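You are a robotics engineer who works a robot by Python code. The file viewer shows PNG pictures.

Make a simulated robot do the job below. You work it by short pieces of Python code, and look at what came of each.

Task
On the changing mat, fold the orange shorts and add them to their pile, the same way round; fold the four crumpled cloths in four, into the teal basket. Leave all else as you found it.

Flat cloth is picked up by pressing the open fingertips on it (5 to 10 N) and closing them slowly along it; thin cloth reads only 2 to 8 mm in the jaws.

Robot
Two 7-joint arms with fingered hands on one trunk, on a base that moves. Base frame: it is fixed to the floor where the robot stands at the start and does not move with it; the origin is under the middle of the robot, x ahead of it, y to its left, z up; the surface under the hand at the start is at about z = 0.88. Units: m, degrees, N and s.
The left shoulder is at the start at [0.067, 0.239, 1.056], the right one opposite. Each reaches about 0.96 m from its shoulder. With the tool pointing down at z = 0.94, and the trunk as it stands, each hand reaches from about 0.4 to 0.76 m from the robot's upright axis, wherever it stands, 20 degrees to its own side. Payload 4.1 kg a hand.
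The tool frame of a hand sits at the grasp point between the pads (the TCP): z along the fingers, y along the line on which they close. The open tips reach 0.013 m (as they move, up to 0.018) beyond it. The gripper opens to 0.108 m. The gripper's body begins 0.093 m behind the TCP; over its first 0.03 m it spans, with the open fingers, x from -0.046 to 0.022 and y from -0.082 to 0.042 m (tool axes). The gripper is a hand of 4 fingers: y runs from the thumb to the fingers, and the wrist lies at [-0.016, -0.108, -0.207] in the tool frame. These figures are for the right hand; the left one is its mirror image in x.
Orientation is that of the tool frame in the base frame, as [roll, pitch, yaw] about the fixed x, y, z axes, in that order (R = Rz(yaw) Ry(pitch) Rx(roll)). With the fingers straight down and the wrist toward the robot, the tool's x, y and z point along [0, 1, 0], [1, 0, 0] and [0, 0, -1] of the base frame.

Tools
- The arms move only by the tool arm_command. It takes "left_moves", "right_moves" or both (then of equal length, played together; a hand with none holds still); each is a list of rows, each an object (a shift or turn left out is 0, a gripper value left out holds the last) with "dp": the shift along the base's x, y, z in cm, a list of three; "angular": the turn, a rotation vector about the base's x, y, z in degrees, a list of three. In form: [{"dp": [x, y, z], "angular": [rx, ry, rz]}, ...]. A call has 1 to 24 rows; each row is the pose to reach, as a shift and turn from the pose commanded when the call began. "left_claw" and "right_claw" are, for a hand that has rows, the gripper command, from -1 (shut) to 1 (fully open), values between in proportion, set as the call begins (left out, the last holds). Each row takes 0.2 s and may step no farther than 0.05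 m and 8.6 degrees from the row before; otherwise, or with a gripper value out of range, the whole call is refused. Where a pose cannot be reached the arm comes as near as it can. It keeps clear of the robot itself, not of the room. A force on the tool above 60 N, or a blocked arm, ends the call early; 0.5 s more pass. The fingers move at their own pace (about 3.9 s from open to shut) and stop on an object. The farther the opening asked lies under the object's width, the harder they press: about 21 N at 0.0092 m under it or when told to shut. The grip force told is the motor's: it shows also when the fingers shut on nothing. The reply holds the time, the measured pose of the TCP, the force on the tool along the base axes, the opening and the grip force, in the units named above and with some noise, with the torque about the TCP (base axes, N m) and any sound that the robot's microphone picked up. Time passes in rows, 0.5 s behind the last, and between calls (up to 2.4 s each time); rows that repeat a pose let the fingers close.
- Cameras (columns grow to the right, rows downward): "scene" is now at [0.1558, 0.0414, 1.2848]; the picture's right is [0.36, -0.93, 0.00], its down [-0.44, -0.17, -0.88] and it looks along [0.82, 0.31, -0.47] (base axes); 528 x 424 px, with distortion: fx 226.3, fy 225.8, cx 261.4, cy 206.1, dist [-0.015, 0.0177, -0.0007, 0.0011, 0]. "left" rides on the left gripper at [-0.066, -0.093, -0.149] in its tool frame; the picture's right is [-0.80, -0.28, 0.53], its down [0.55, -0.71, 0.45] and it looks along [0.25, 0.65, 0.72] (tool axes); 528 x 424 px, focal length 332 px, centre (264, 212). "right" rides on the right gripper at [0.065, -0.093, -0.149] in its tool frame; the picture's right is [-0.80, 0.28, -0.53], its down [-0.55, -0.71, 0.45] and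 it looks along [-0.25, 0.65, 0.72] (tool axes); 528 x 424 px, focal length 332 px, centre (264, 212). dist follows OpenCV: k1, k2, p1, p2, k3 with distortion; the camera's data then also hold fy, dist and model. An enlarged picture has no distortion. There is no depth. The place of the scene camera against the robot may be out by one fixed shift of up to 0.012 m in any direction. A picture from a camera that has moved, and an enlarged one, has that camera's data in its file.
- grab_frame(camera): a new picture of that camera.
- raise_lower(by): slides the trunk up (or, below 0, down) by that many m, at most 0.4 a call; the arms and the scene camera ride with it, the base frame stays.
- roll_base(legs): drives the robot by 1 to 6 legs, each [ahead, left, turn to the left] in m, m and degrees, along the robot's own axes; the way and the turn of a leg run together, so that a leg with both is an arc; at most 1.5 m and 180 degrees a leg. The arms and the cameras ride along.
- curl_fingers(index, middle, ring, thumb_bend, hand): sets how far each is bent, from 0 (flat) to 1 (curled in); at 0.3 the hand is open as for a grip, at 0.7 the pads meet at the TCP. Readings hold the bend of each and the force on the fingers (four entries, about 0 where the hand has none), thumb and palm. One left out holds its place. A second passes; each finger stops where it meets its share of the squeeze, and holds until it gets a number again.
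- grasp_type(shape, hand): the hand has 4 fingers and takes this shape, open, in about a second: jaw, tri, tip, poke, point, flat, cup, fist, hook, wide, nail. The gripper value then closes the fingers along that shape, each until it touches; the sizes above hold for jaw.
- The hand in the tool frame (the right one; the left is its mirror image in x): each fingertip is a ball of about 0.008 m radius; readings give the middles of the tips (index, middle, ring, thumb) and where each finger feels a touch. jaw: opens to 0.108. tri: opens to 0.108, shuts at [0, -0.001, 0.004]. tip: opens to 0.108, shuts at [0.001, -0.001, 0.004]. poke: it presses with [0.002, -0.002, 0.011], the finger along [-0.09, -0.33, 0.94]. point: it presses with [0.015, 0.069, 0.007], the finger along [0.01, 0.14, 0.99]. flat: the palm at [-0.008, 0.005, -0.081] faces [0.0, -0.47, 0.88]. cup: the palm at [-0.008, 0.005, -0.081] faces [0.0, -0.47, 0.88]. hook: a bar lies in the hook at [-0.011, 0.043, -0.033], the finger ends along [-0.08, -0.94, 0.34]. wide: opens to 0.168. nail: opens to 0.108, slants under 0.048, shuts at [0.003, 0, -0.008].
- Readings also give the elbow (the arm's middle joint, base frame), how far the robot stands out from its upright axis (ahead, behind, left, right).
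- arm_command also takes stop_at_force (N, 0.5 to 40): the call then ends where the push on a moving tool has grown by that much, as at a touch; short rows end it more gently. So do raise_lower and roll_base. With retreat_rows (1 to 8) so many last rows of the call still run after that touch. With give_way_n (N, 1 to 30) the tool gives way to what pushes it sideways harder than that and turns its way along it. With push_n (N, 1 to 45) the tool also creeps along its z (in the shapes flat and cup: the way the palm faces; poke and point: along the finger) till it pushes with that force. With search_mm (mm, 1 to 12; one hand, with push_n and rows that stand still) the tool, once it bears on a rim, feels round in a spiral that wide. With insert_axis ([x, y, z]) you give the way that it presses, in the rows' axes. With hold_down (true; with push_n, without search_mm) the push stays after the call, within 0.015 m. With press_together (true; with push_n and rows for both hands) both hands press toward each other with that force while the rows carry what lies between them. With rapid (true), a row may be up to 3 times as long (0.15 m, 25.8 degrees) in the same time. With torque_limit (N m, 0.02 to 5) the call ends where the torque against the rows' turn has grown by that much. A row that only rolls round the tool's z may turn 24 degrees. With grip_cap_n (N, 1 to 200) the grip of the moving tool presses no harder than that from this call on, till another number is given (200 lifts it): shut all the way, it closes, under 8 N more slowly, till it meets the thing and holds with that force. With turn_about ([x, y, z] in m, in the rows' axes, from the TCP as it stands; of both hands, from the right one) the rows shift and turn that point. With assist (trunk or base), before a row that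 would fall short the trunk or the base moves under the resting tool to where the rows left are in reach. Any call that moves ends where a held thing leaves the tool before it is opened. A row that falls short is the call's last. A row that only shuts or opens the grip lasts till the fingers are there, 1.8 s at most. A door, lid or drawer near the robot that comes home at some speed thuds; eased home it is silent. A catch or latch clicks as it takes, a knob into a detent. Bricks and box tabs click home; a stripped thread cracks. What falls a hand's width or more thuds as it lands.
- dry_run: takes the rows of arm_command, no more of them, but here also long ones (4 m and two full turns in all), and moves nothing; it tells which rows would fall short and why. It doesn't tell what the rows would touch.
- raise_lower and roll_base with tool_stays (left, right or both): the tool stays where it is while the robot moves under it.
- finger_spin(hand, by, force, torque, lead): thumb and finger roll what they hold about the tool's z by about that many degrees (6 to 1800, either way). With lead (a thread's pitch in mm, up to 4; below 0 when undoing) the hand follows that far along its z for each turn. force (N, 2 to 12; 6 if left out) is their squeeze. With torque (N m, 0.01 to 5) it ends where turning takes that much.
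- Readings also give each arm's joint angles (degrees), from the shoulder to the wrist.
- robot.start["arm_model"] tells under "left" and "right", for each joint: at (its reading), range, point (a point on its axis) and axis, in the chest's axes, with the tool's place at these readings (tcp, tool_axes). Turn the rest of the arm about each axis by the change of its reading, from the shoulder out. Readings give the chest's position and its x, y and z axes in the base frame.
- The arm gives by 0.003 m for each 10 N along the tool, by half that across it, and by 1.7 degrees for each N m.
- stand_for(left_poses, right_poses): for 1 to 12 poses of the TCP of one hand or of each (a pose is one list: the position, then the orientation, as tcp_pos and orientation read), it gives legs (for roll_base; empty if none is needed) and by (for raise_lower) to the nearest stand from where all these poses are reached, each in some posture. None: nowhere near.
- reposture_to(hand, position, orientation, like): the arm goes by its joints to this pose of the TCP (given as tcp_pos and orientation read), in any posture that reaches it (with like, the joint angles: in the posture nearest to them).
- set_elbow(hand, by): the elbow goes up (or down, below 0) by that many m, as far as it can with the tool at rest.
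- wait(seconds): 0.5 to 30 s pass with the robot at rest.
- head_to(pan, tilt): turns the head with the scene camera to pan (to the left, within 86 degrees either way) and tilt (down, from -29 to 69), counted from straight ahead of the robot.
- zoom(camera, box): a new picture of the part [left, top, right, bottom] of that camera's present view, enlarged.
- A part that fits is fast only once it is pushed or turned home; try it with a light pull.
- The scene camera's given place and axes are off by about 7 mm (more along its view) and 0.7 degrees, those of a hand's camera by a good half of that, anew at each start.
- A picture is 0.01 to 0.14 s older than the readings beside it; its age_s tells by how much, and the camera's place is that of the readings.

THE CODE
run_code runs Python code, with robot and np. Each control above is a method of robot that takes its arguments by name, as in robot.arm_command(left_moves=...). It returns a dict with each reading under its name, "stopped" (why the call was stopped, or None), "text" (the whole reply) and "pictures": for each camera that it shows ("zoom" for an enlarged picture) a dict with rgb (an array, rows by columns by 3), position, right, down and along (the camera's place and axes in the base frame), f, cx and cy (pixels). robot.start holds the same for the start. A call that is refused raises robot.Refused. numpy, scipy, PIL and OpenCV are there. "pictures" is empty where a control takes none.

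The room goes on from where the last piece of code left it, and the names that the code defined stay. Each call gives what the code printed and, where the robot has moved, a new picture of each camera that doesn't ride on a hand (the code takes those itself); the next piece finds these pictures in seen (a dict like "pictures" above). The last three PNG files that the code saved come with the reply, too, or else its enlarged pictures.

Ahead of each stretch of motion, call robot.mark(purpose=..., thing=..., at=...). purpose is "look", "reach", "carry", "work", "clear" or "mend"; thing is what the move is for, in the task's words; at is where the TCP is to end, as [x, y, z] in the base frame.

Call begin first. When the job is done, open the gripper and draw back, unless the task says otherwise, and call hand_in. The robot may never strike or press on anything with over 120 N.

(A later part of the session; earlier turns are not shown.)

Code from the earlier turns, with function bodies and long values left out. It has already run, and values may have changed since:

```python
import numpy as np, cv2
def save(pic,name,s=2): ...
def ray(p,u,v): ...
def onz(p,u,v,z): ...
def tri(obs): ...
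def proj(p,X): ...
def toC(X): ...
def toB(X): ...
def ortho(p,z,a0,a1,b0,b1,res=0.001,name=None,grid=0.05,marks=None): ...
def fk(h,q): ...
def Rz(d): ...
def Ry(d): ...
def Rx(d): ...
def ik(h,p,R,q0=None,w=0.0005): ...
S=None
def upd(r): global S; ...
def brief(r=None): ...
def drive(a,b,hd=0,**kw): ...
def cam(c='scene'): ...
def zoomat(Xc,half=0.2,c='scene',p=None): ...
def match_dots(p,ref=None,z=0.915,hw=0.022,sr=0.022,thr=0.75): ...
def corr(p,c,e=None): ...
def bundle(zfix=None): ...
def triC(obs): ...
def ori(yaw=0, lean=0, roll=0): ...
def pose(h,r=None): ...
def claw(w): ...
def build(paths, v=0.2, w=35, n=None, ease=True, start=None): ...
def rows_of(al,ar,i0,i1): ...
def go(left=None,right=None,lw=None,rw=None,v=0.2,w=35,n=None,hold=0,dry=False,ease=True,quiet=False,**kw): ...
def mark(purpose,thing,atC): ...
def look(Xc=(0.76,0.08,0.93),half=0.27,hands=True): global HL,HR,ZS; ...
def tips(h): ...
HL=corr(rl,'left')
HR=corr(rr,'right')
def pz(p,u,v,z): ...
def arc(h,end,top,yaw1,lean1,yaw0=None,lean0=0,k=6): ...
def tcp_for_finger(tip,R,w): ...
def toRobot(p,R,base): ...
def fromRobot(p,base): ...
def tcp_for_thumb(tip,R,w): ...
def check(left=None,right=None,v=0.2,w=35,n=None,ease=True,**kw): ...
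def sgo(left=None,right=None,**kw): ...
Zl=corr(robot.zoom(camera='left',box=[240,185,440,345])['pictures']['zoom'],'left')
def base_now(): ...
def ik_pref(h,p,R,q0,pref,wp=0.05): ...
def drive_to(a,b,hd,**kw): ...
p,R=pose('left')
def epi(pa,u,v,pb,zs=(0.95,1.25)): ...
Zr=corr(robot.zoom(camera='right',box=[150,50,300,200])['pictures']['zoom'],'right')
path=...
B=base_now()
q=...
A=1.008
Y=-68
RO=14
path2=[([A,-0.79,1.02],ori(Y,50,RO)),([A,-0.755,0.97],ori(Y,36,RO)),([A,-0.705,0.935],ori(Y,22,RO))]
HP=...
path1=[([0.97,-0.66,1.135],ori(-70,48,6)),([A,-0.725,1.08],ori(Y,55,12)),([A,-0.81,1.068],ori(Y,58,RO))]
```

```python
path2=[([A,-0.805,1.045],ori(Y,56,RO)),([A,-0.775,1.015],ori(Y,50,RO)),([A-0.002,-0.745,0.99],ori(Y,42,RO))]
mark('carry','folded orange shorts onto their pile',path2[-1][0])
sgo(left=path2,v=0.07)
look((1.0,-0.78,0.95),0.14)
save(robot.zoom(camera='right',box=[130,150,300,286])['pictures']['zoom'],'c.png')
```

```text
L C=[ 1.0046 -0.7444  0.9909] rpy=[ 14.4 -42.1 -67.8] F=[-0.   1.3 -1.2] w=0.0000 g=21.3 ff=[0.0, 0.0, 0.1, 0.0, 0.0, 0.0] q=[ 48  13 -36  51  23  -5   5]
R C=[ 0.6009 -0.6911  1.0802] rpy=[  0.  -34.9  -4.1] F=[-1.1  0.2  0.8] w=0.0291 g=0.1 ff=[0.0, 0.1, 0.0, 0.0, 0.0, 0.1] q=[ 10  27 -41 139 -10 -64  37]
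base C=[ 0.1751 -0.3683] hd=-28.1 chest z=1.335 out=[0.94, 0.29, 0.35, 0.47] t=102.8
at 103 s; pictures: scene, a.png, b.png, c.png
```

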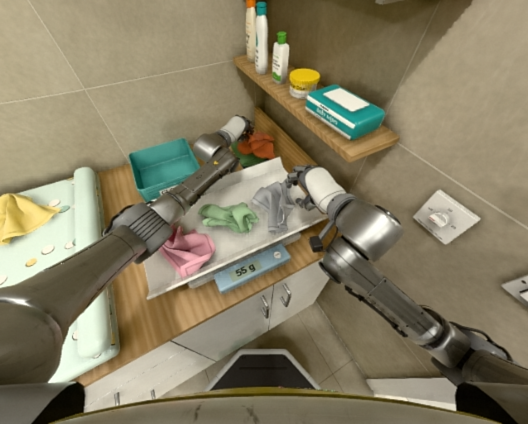

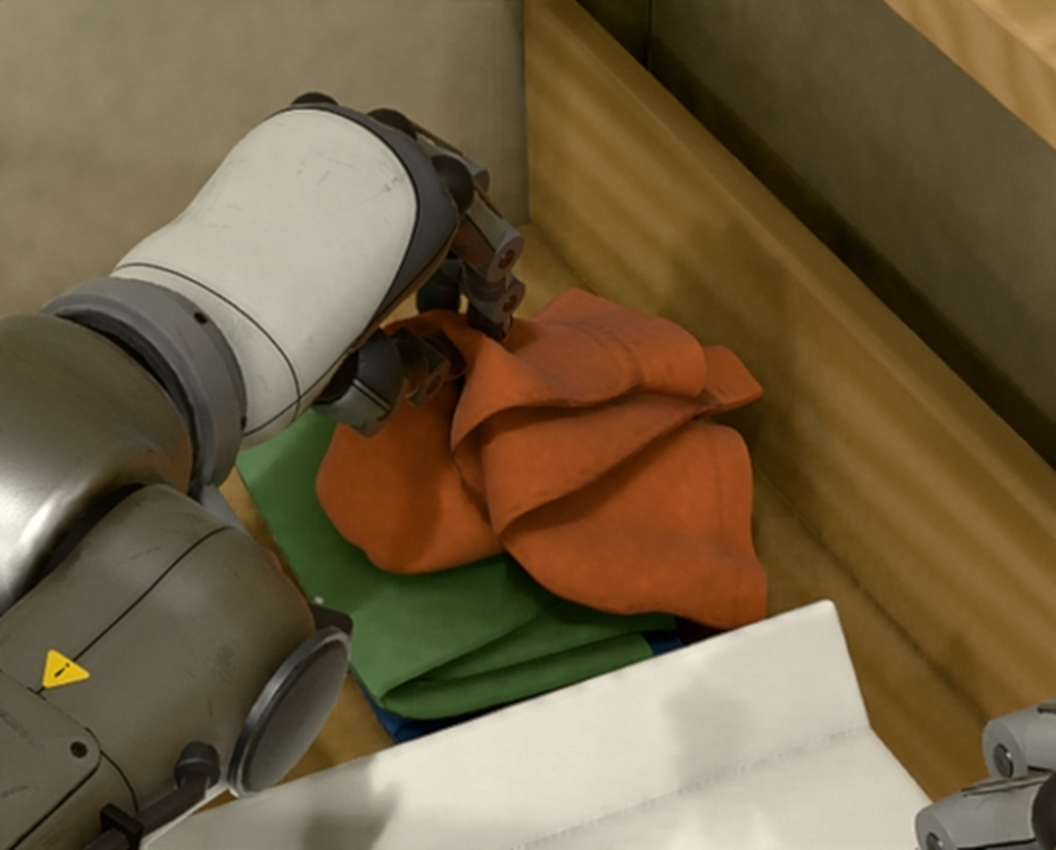

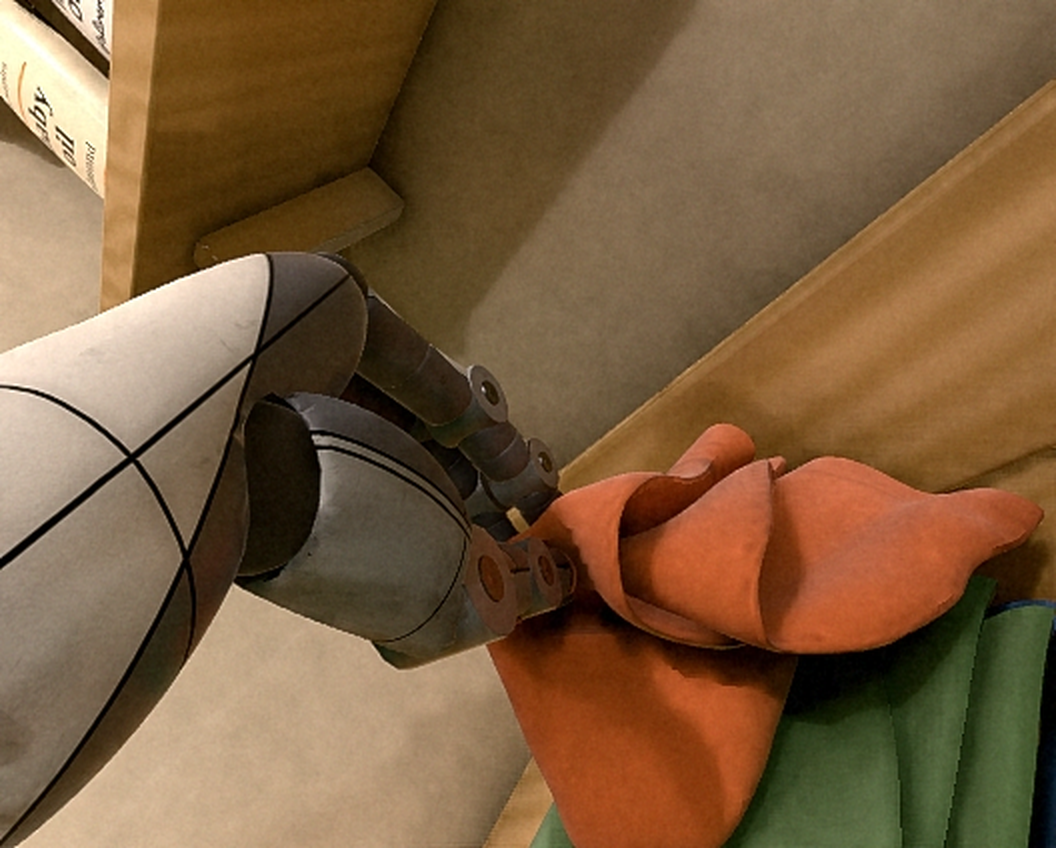

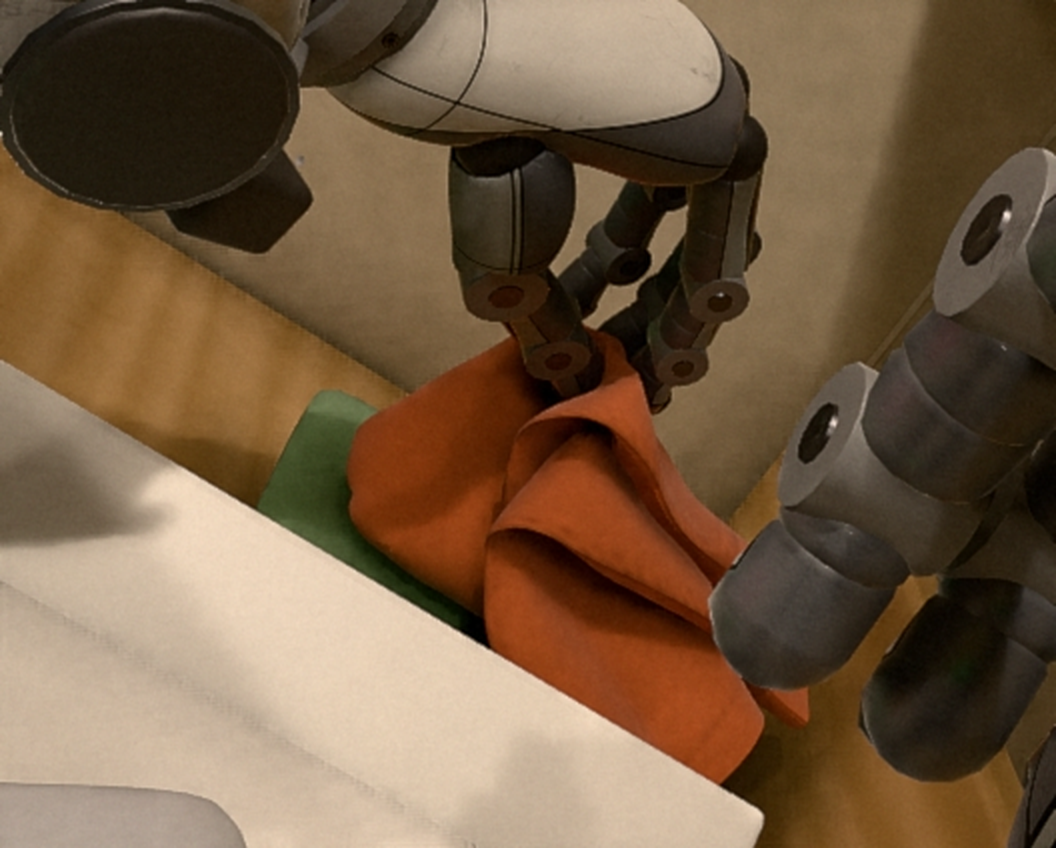

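```python
Zr=corr(robot.zoom(camera='right',box=[130,150,300,286])['pictures']['zoom'],'right')
def epiline(pa,u,v,pb,zs): 
    o,d=ray(pa,u/2,v/2);return [(toC(o+d*(z-o[2])/d[2]).round(3).tolist(),(proj(pb,o+d*(z-o[2])/d[2])[0]*2).round().tolist()) for z in zs]
for u,v in [(318,483),(400,572),(495,557),(575,290),(762,392),(765,600)]:
    print((u,v));[print('  ',x,y[1]) for x,y in zip(epiline(ZS,u,v,Zr,[0.905,0.925,0.945,0.965]),epiline(ZS,u,v,HL,[0.905,0.925,0.945,0.965]))]
save(robot.zoom(camera='left',box=[200,180,528,424])['pictures']['zoom'],'a.png')
```

```text
(318, 483)
   ([1.063, -0.716, 0.905], [360.0, 462.0]) [590.0, 857.0]
   ([1.038, -0.707, 0.925], [364.0, 428.0]) [575.0, 843.0]
   ([1.013, -0.698, 0.945], [369.0, 391.0]) [556.0, 824.0]
   ([0.989, -0.689, 0.965], [374.0, 351.0]) [529.0, 798.0]
(400, 572)
   ([1.004, -0.721, 0.905], [359.0, 550.0]) [723.0, 839.0]
   ([0.981, -0.712, 0.925], [364.0, 514.0]) [720.0, 819.0]
   ([0.958, -0.702, 0.945], [369.0, 475.0]) [717.0, 792.0]
   ([0.935, -0.693, 0.965], [374.0, 432.0]) [711.0, 751.0]
(495, 557)
   ([0.996, -0.754, 0.905], [453.0, 618.0]) [776.0, 728.0]
   ([0.973, -0.744, 0.925], [459.0, 584.0]) [779.0, 698.0]
   ([0.95, -0.733, 0.945], [466.0, 546.0]) [784.0, 658.0]
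   ([0.928, -0.723, 0.965], [473.0, 505.0]) [790.0, 600.0]
(575, 290)
   ([1.126, -0.853, 0.905], [693.0, 588.0]) [633.0, 603.0]
   ([1.099, -0.84, 0.925], [700.0, 560.0]) [626.0, 580.0]
   ([1.072, -0.826, 0.945], [708.0, 530.0]) [619.0, 553.0]
   ([1.045, -0.812, 0.965], [718.0, 497.0]) [610.0, 520.0]
(762, 392)
   ([1.035, -0.885, 0.905], [789.0, 757.0]) [777.0, 500.0]
   ([1.011, -0.87, 0.925], [798.0, 729.0]) [779.0, 467.0]
   ([0.987, -0.855, 0.945], [809.0, 698.0]) [781.0, 427.0]
   ([0.963, -0.841, 0.965], [821.0, 664.0]) [785.0, 377.0]
(765, 600)
   ([0.931, -0.826, 0.905], [665.0, 854.0]) [1003.0, 486.0]
   ([0.911, -0.814, 0.925], [675.0, 822.0]) [1031.0, 430.0]
   ([0.89, -0.801, 0.945], [686.0, 786.0]) [1068.0, 356.0]
   ([0.869, -0.788, 0.965], [698.0, 746.0]) [1120.0, 250.0]
at 103 s; pictures: a.png
```

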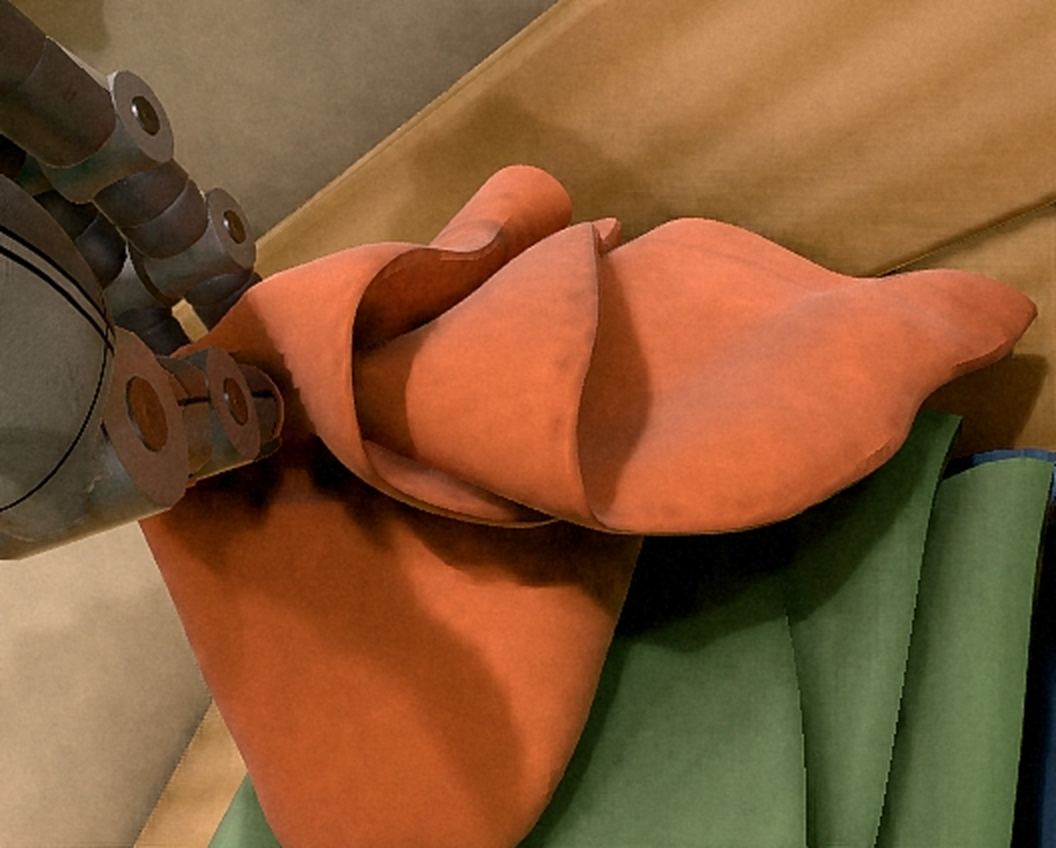

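```python
Zold=corr(zoomat((1.0,-0.78,0.97),0.16),'scene')
print('far hem corner',triC([(Zold,512,487),(Zr,520,530)]))
print('far hem corner b',triC([(Zold,480,470),(Zr,520,530)]))
print('near hem corner',triC([(Zold,627,552),(Zr,612,690)]))
print('near hem corner inner',triC([(Zold,660,555),(Zr,637,683)]))
for A_,Y_,RO_ in [(1.02,-68,14),(1.03,-62,20),(1.04,-58,25),(1.05,-55,25)]:
    print(A_,Y_,RO_,check(left=[([1.01,-0.78,1.04],ori(-66,50,16)),([A_,-0.82,1.062],ori(Y_,55,RO_))]))
```

```text
far hem corner (array([ 1.0141, -0.7647,  0.9353]), array([0.0064, 0.0064]))
far hem corner b (array([ 1.0474, -0.7707,  0.9211]), array([0.0035, 0.0035]))
near hem corner (array([ 0.9937, -0.8058,  0.9117]), array([0.0006, 0.0006]))
near hem corner inner (array([ 0.9651, -0.8018,  0.9305]), array([0.0009, 0.0009]))
1.02 -68 14 True
1.03 -62 20 True
1.04 -58 25 True
DRY 6 rows: left hand would fall short: row 5, 6 (row 5: the arm is stretched; short by 0.005 m and 2.0 degrees; the last pose is in reach with the trunk moved by -0.05 m; with assist the robot looks for a place from which the rows are in reach)
1.05 -55 25 False
at 103 s; pictures: scene, 242_zoom.png
```

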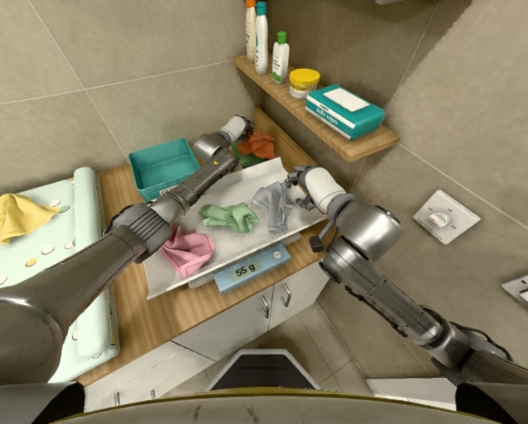

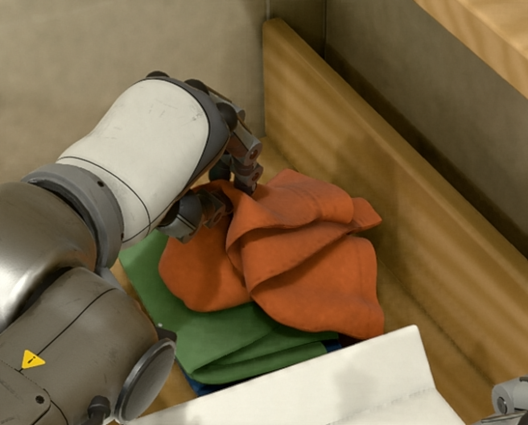

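```python
path=[([1.012,-0.77,1.03],ori(-67,48,15)),([1.026,-0.812,1.066],ori(-65,54,18))]
mark('mend','folded orange shorts, tucked corner',path[-1][0])
sgo(left=path,v=0.08)
def look3(Xc=(1.0,-0.78,0.95),half=0.14,rbox=[130,150,300,286],lbox=[150,140,528,424]):
    global ZS,Zr,Zl,HL,HR
    ZS=corr(zoomat(Xc,half),'scene');save(ZS,'a.png')
    Zl=corr(robot.zoom(camera='left',box=lbox)['pictures']['zoom'],'left');save(Zl,'b.png')
    Zr=corr(robot.zoom(camera='right',box=rbox)['pictures']['zoom'],'right');save(Zr,'c.png')
look3((1.0,-0.78,0.97))
```

```text
L C=[ 1.0256 -0.8124  1.0657] rpy=[ 17.8 -53.9 -65.3] F=[-0.2  0.9 -1.2] w=0.0000 g=21.1 ff=[0.0, 0.1, 0.1, 0.0, 0.0, 0.0] q=[ 58  -1 -15  32  16   7  -7]
R C=[ 0.6007 -0.6914  1.0802] rpy=[  0.  -34.9  -4.1] F=[-1.1  0.4  1.4] w=0.0291 g=0.1 ff=[0.0, 0.1, 0.0, 0.0, 0.0, 0.0] q=[ 10  27 -41 139 -10 -64  37]
base C=[ 0.1751 -0.3683] hd=-28.1 chest z=1.335 out=[0.98, 0.29, 0.31, 0.47] t=105.6
at 106 s; pictures: scene, a.png, b.png, c.png
```

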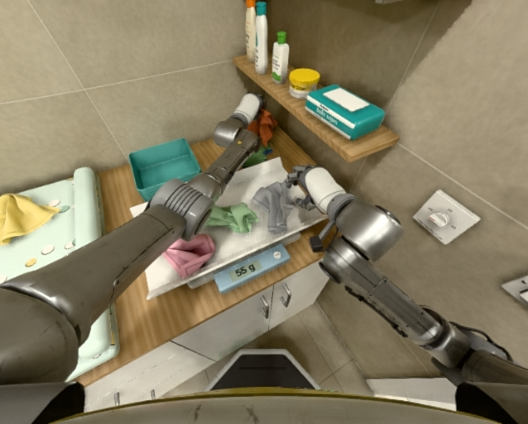

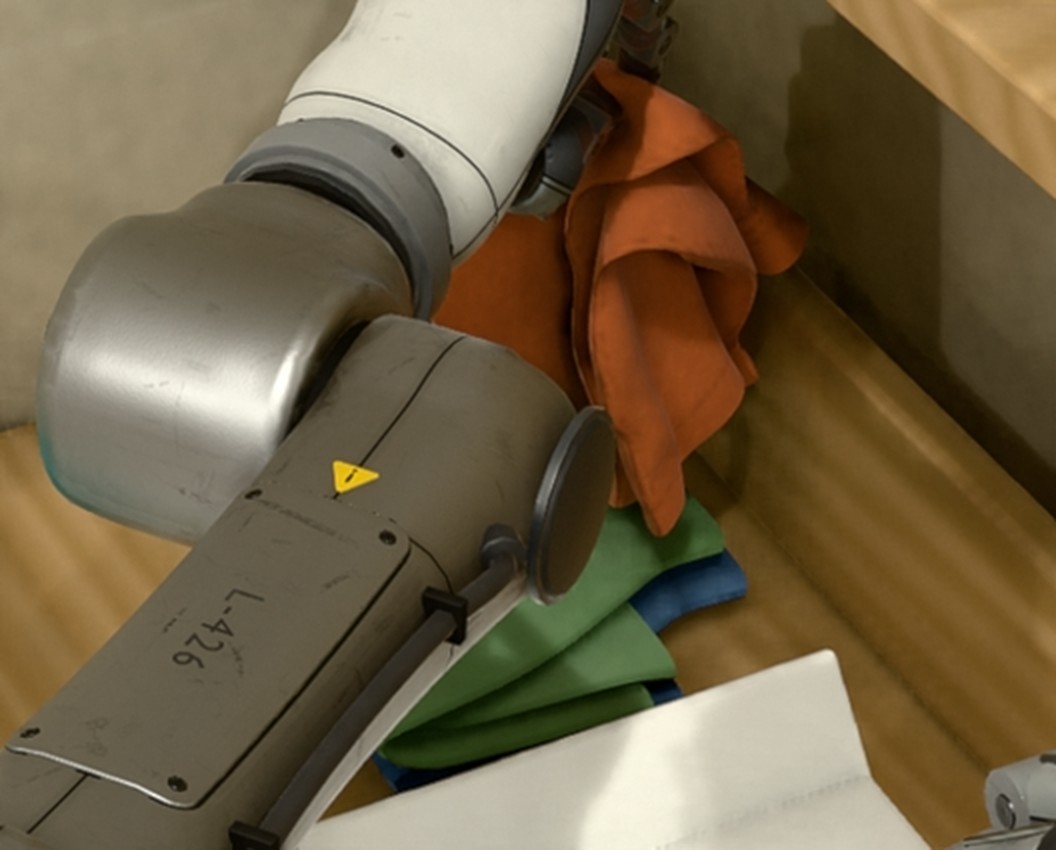

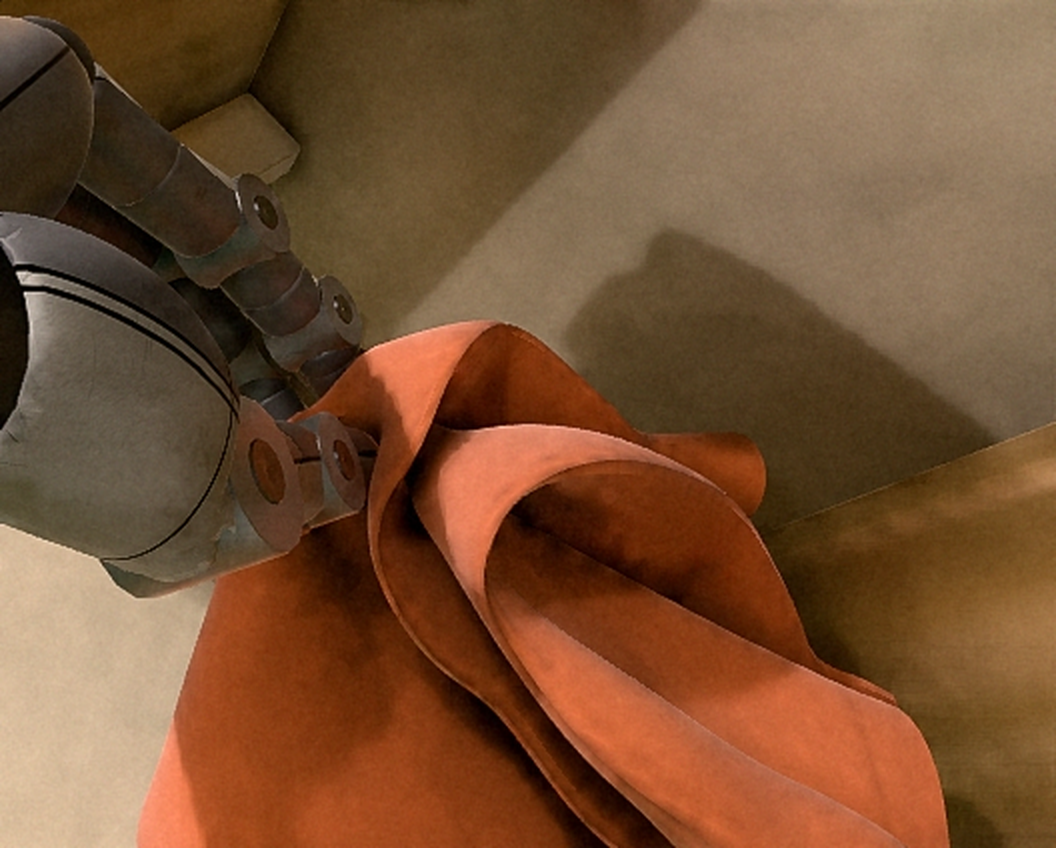

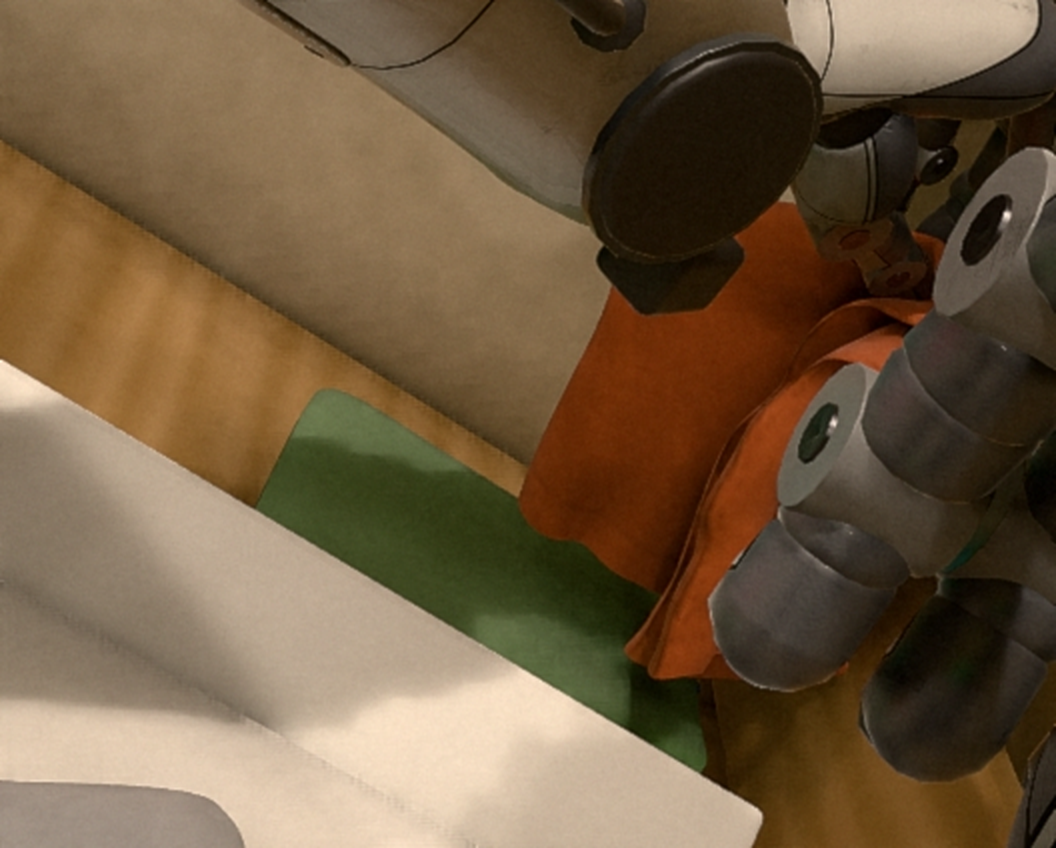

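```python
path=[([1.018,-0.812,1.048],ori(-67,54,16)),([0.99,-0.808,1.035],ori(-70,53,12)),([0.958,-0.80,1.022],ori(-74,50,6))]
mark('mend','folded orange shorts, tucked corner',path[-1][0])
sgo(left=path,v=0.08)
look3((1.0,-0.78,0.96))
```

```text
L C=[ 0.9584 -0.7989  1.0226] rpy=[  5.8 -50.1 -73.7] F=[ 0.2  1.4 -0.7] w=0.0000 g=21.0 ff=[0.1, 0.0, 0.1, 0.0, 0.0, 0.0] q=[ 55  16 -55  45  24  13  27]
R C=[ 0.601  -0.6912  1.0802] rpy=[  0.  -34.9  -4.1] F=[-1.1  0.6  1.3] w=0.0291 g=0.0 ff=[0.1, 0.0, 0.1, 0.0, 0.1, 0.0] q=[ 10  27 -41 139 -10 -64  37]
base C=[ 0.1751 -0.3683] hd=-28.1 chest z=1.335 out=[0.92, 0.29, 0.35, 0.47] t=108.8
at 109 s; pictures: scene, a.png, b.png, c.png
```

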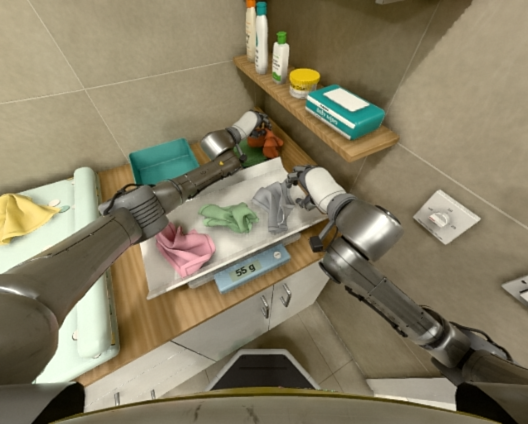

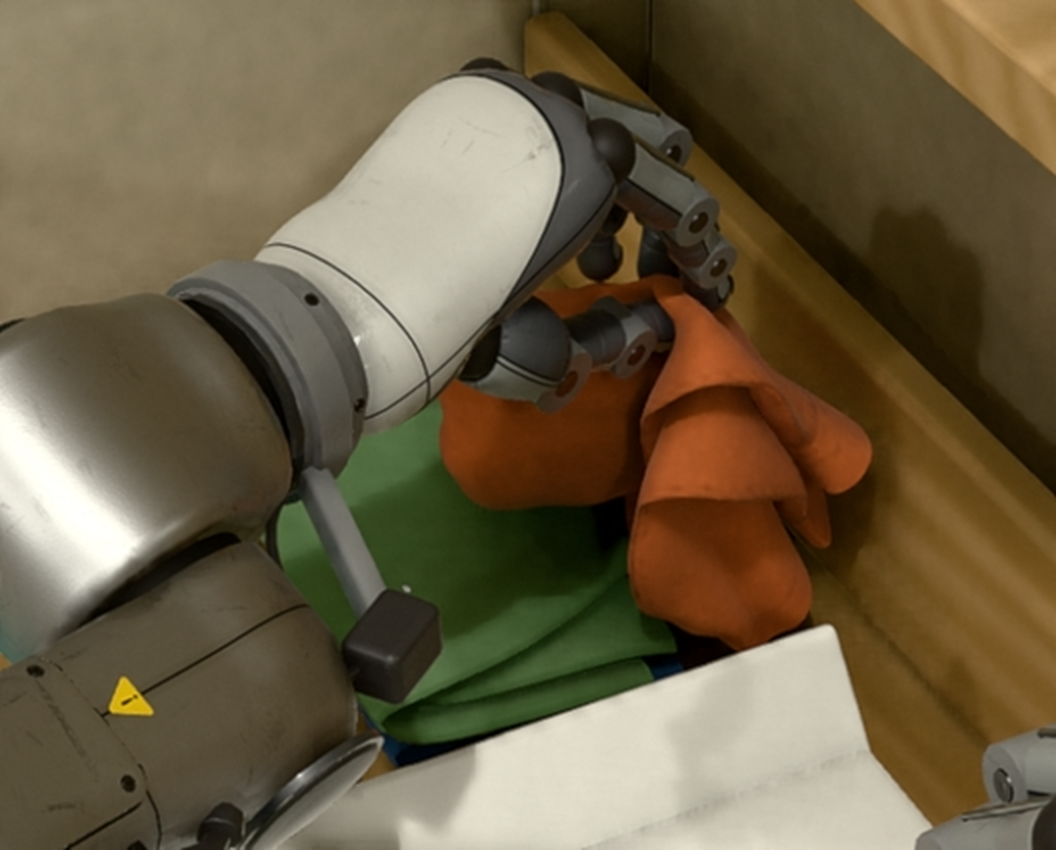

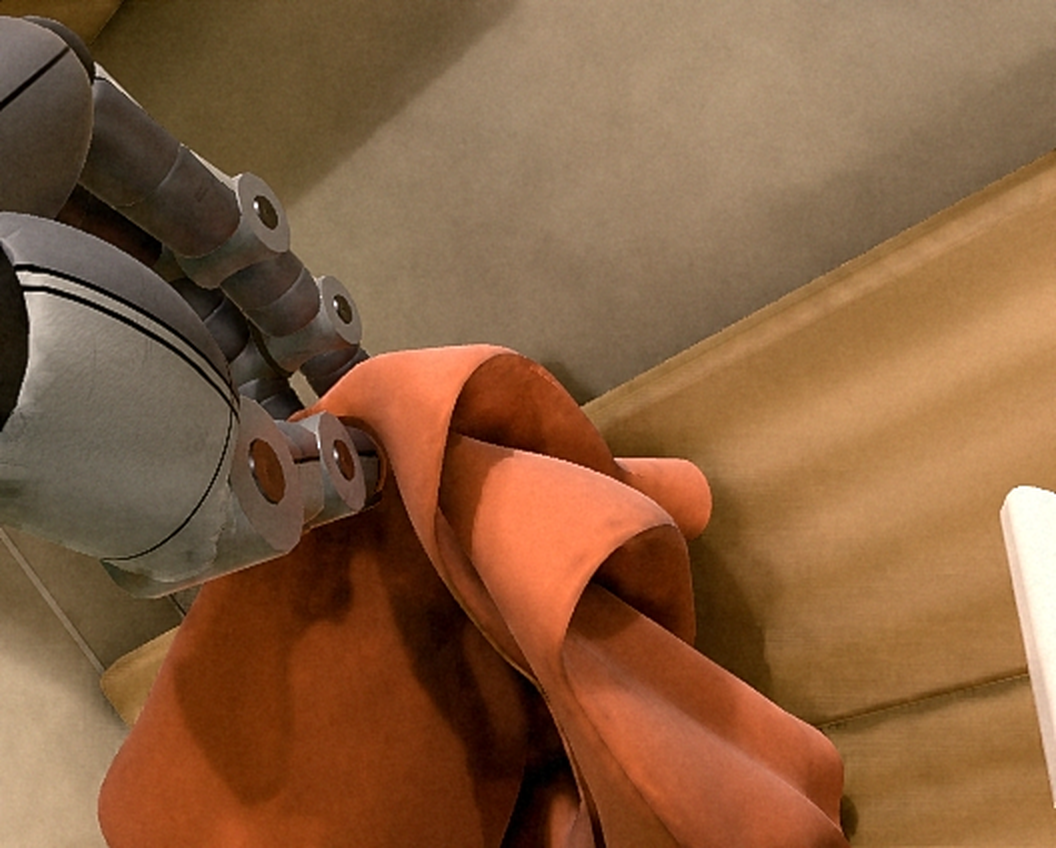

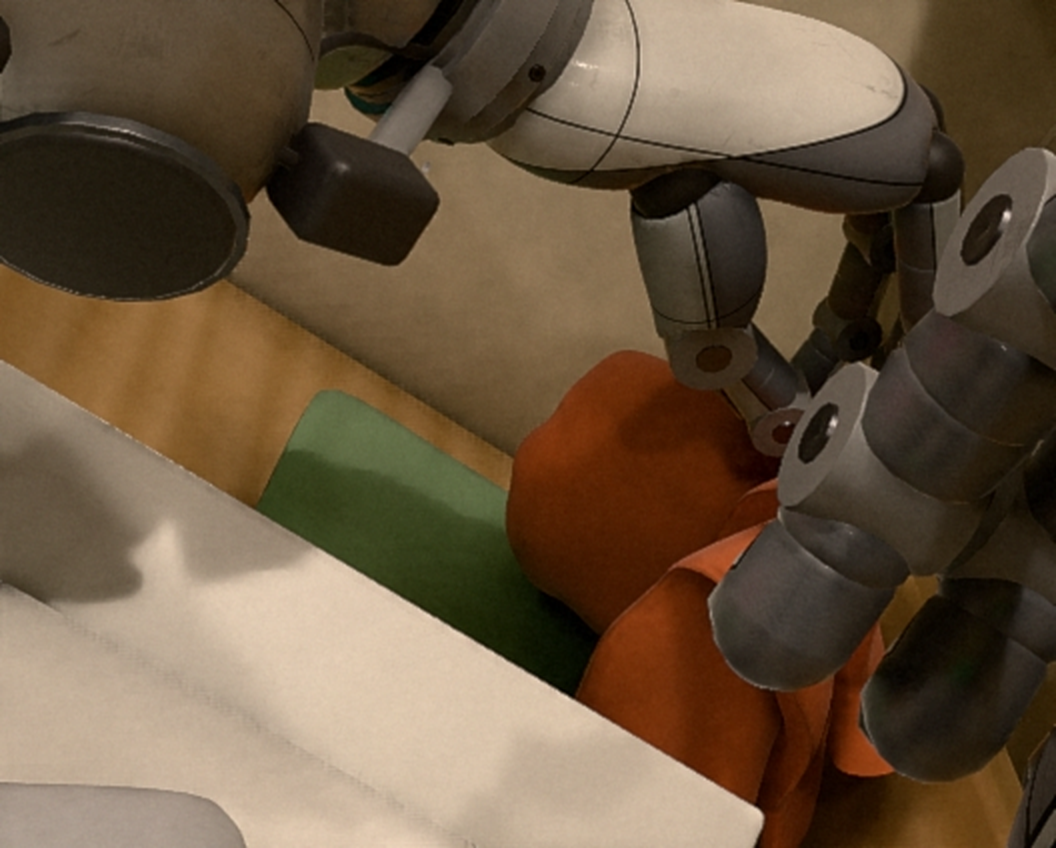

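```python
path=[([0.958,-0.77,1.008],ori(-76,46,5)),([0.968,-0.73,0.985],ori(-78,38,5))]
mark('carry','folded orange shorts onto their pile',path[-1][0])
sgo(left=path,v=0.08)
look3((0.99,-0.78,0.95))
```

```text
L C=[ 0.9675 -0.7316  0.9848] rpy=[  5.1 -38.2 -77.9] F=[-0.2  0.5 -0.5] w=0.0000 g=20.8 ff=[0.1, 0.0, 0.0, 0.0, 0.0, 0.0] q=[ 60  28 -77  50  26  15  43]
R C=[ 0.601  -0.6908  1.0803] rpy=[  0.  -34.9  -4.1] F=[-1.   0.7  1.2] w=0.0291 g=0.1 ff=[0.1, 0.0, 0.0, 0.0, 0.1, 0.0] q=[ 10  27 -41 139 -10 -64  37]
base C=[ 0.1751 -0.3683] hd=-28.1 chest z=1.335 out=[0.9, 0.29, 0.4, 0.47] t=111.3
at 111 s; pictures: scene, a.png, b.png, c.png
```

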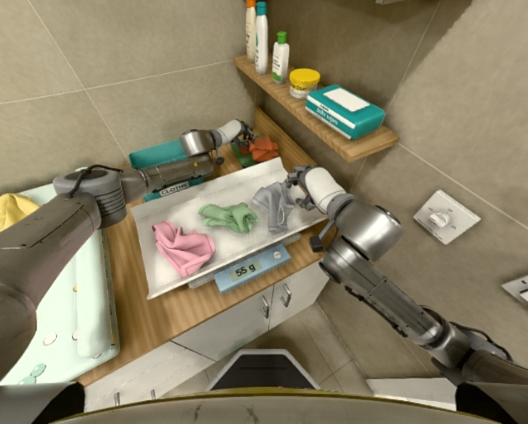

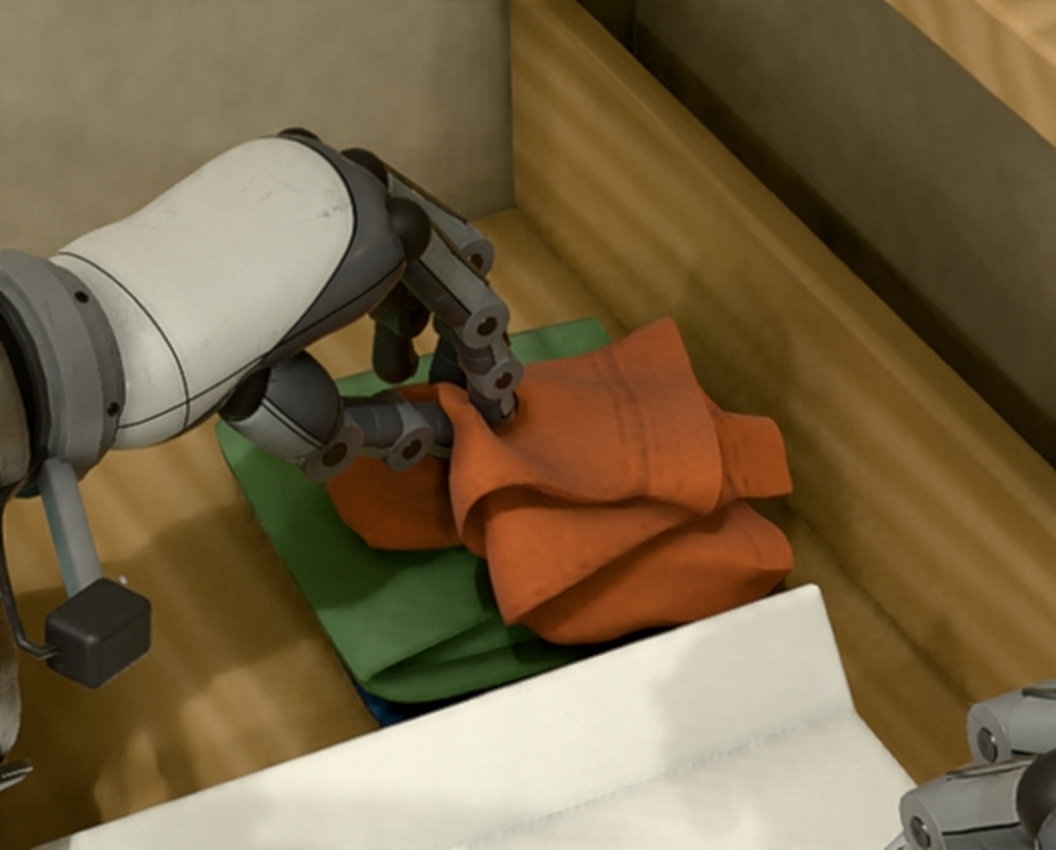

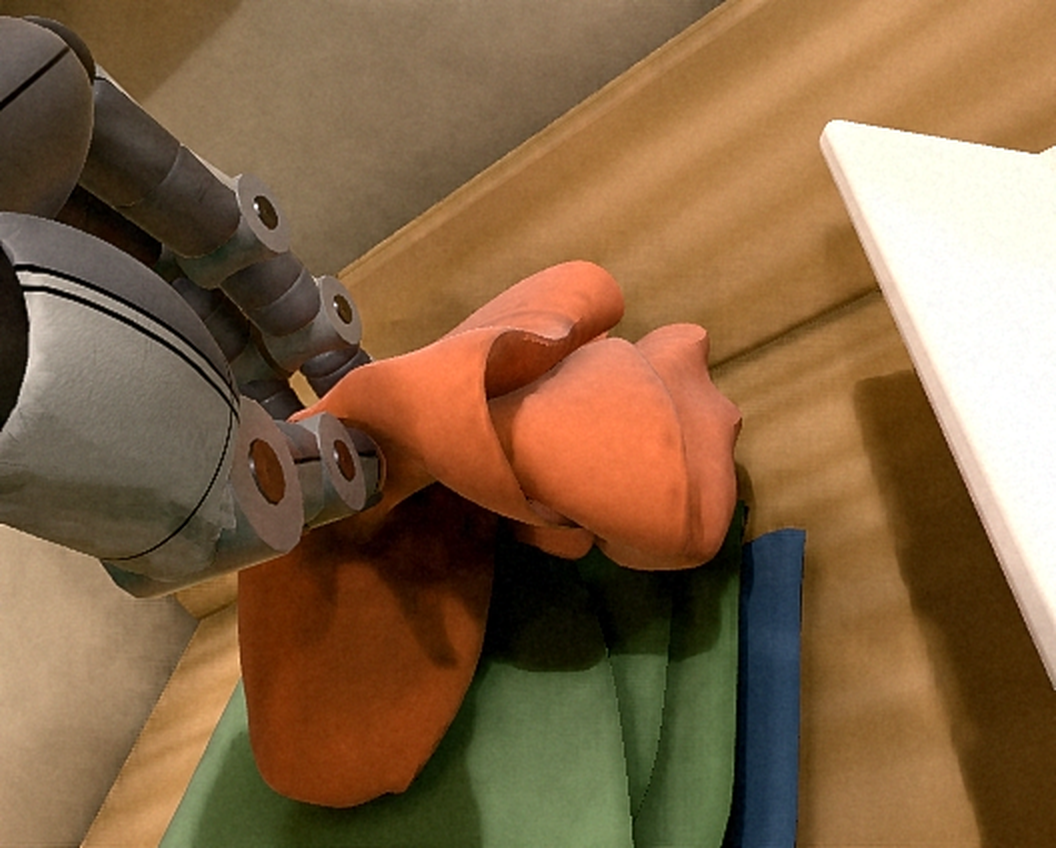

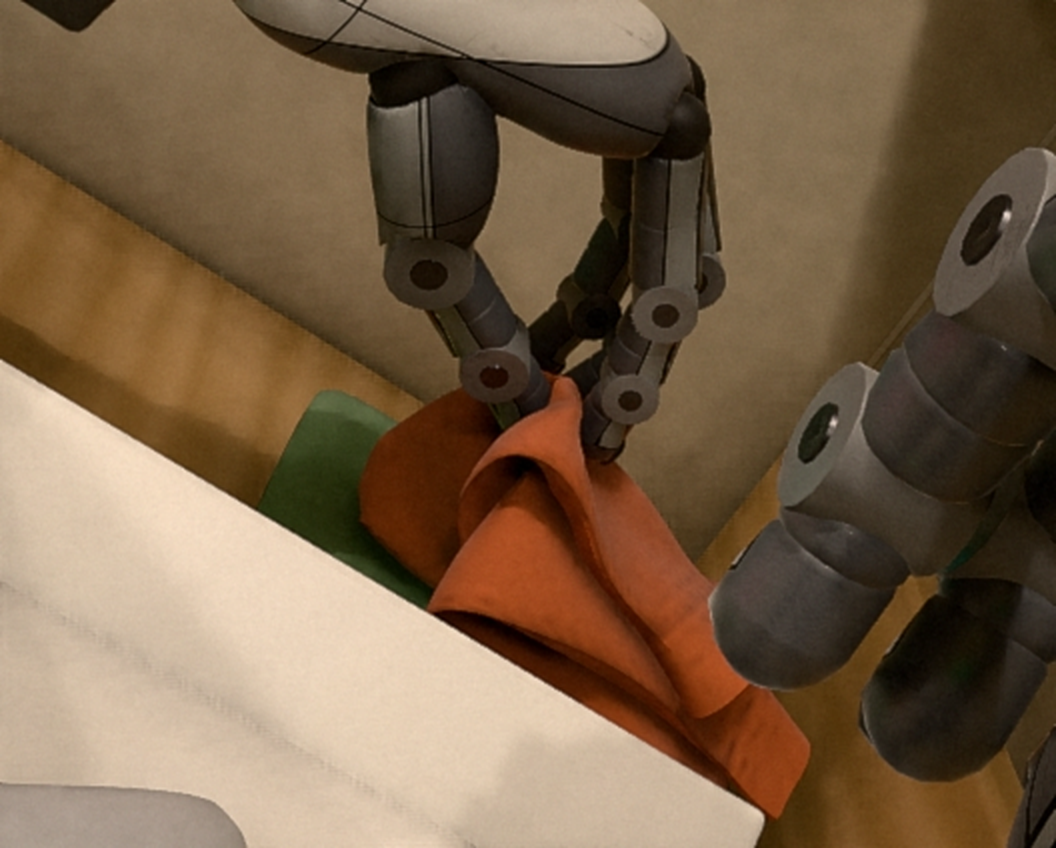

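```python
path=[([1.0,-0.728,0.992],ori(-72,38,15)),([1.045,-0.722,0.992],ori(-64,36,25))]
mark('mend','folded orange shorts, rolled edge',path[-1][0])
print(check(left=path+[([1.08,-0.715,0.985],ori(-56,34,30))]))
sgo(left=path,v=0.08)
look3((1.02,-0.78,0.95))
```

```text
True
L C=[ 1.0442 -0.7222  0.9907] rpy=[ 24.8 -35.6 -63.9] F=[-0.6  0.4 -0.9] w=0.0000 g=21.2 ff=[0.0, 0.0, 0.2, 0.0, 0.0, 0.0] q=[ 50   7 -23  40 -12 -10  19]
R C=[ 0.6009 -0.6909  1.0803] rpy=[  0.  -34.9  -4.1] F=[-1.5  0.9  1. ] w=0.0291 g=0.1 ff=[0.0, 0.1, 0.0, 0.0, 0.0, 0.0] q=[ 10  27 -41 139 -10 -64  37]
base C=[ 0.1751 -0.3683] hd=-28.1 chest z=1.335 out=[0.96, 0.29, 0.31, 0.47] t=113.1
at 113 s; pictures: scene, a.png, b.png, c.png
```

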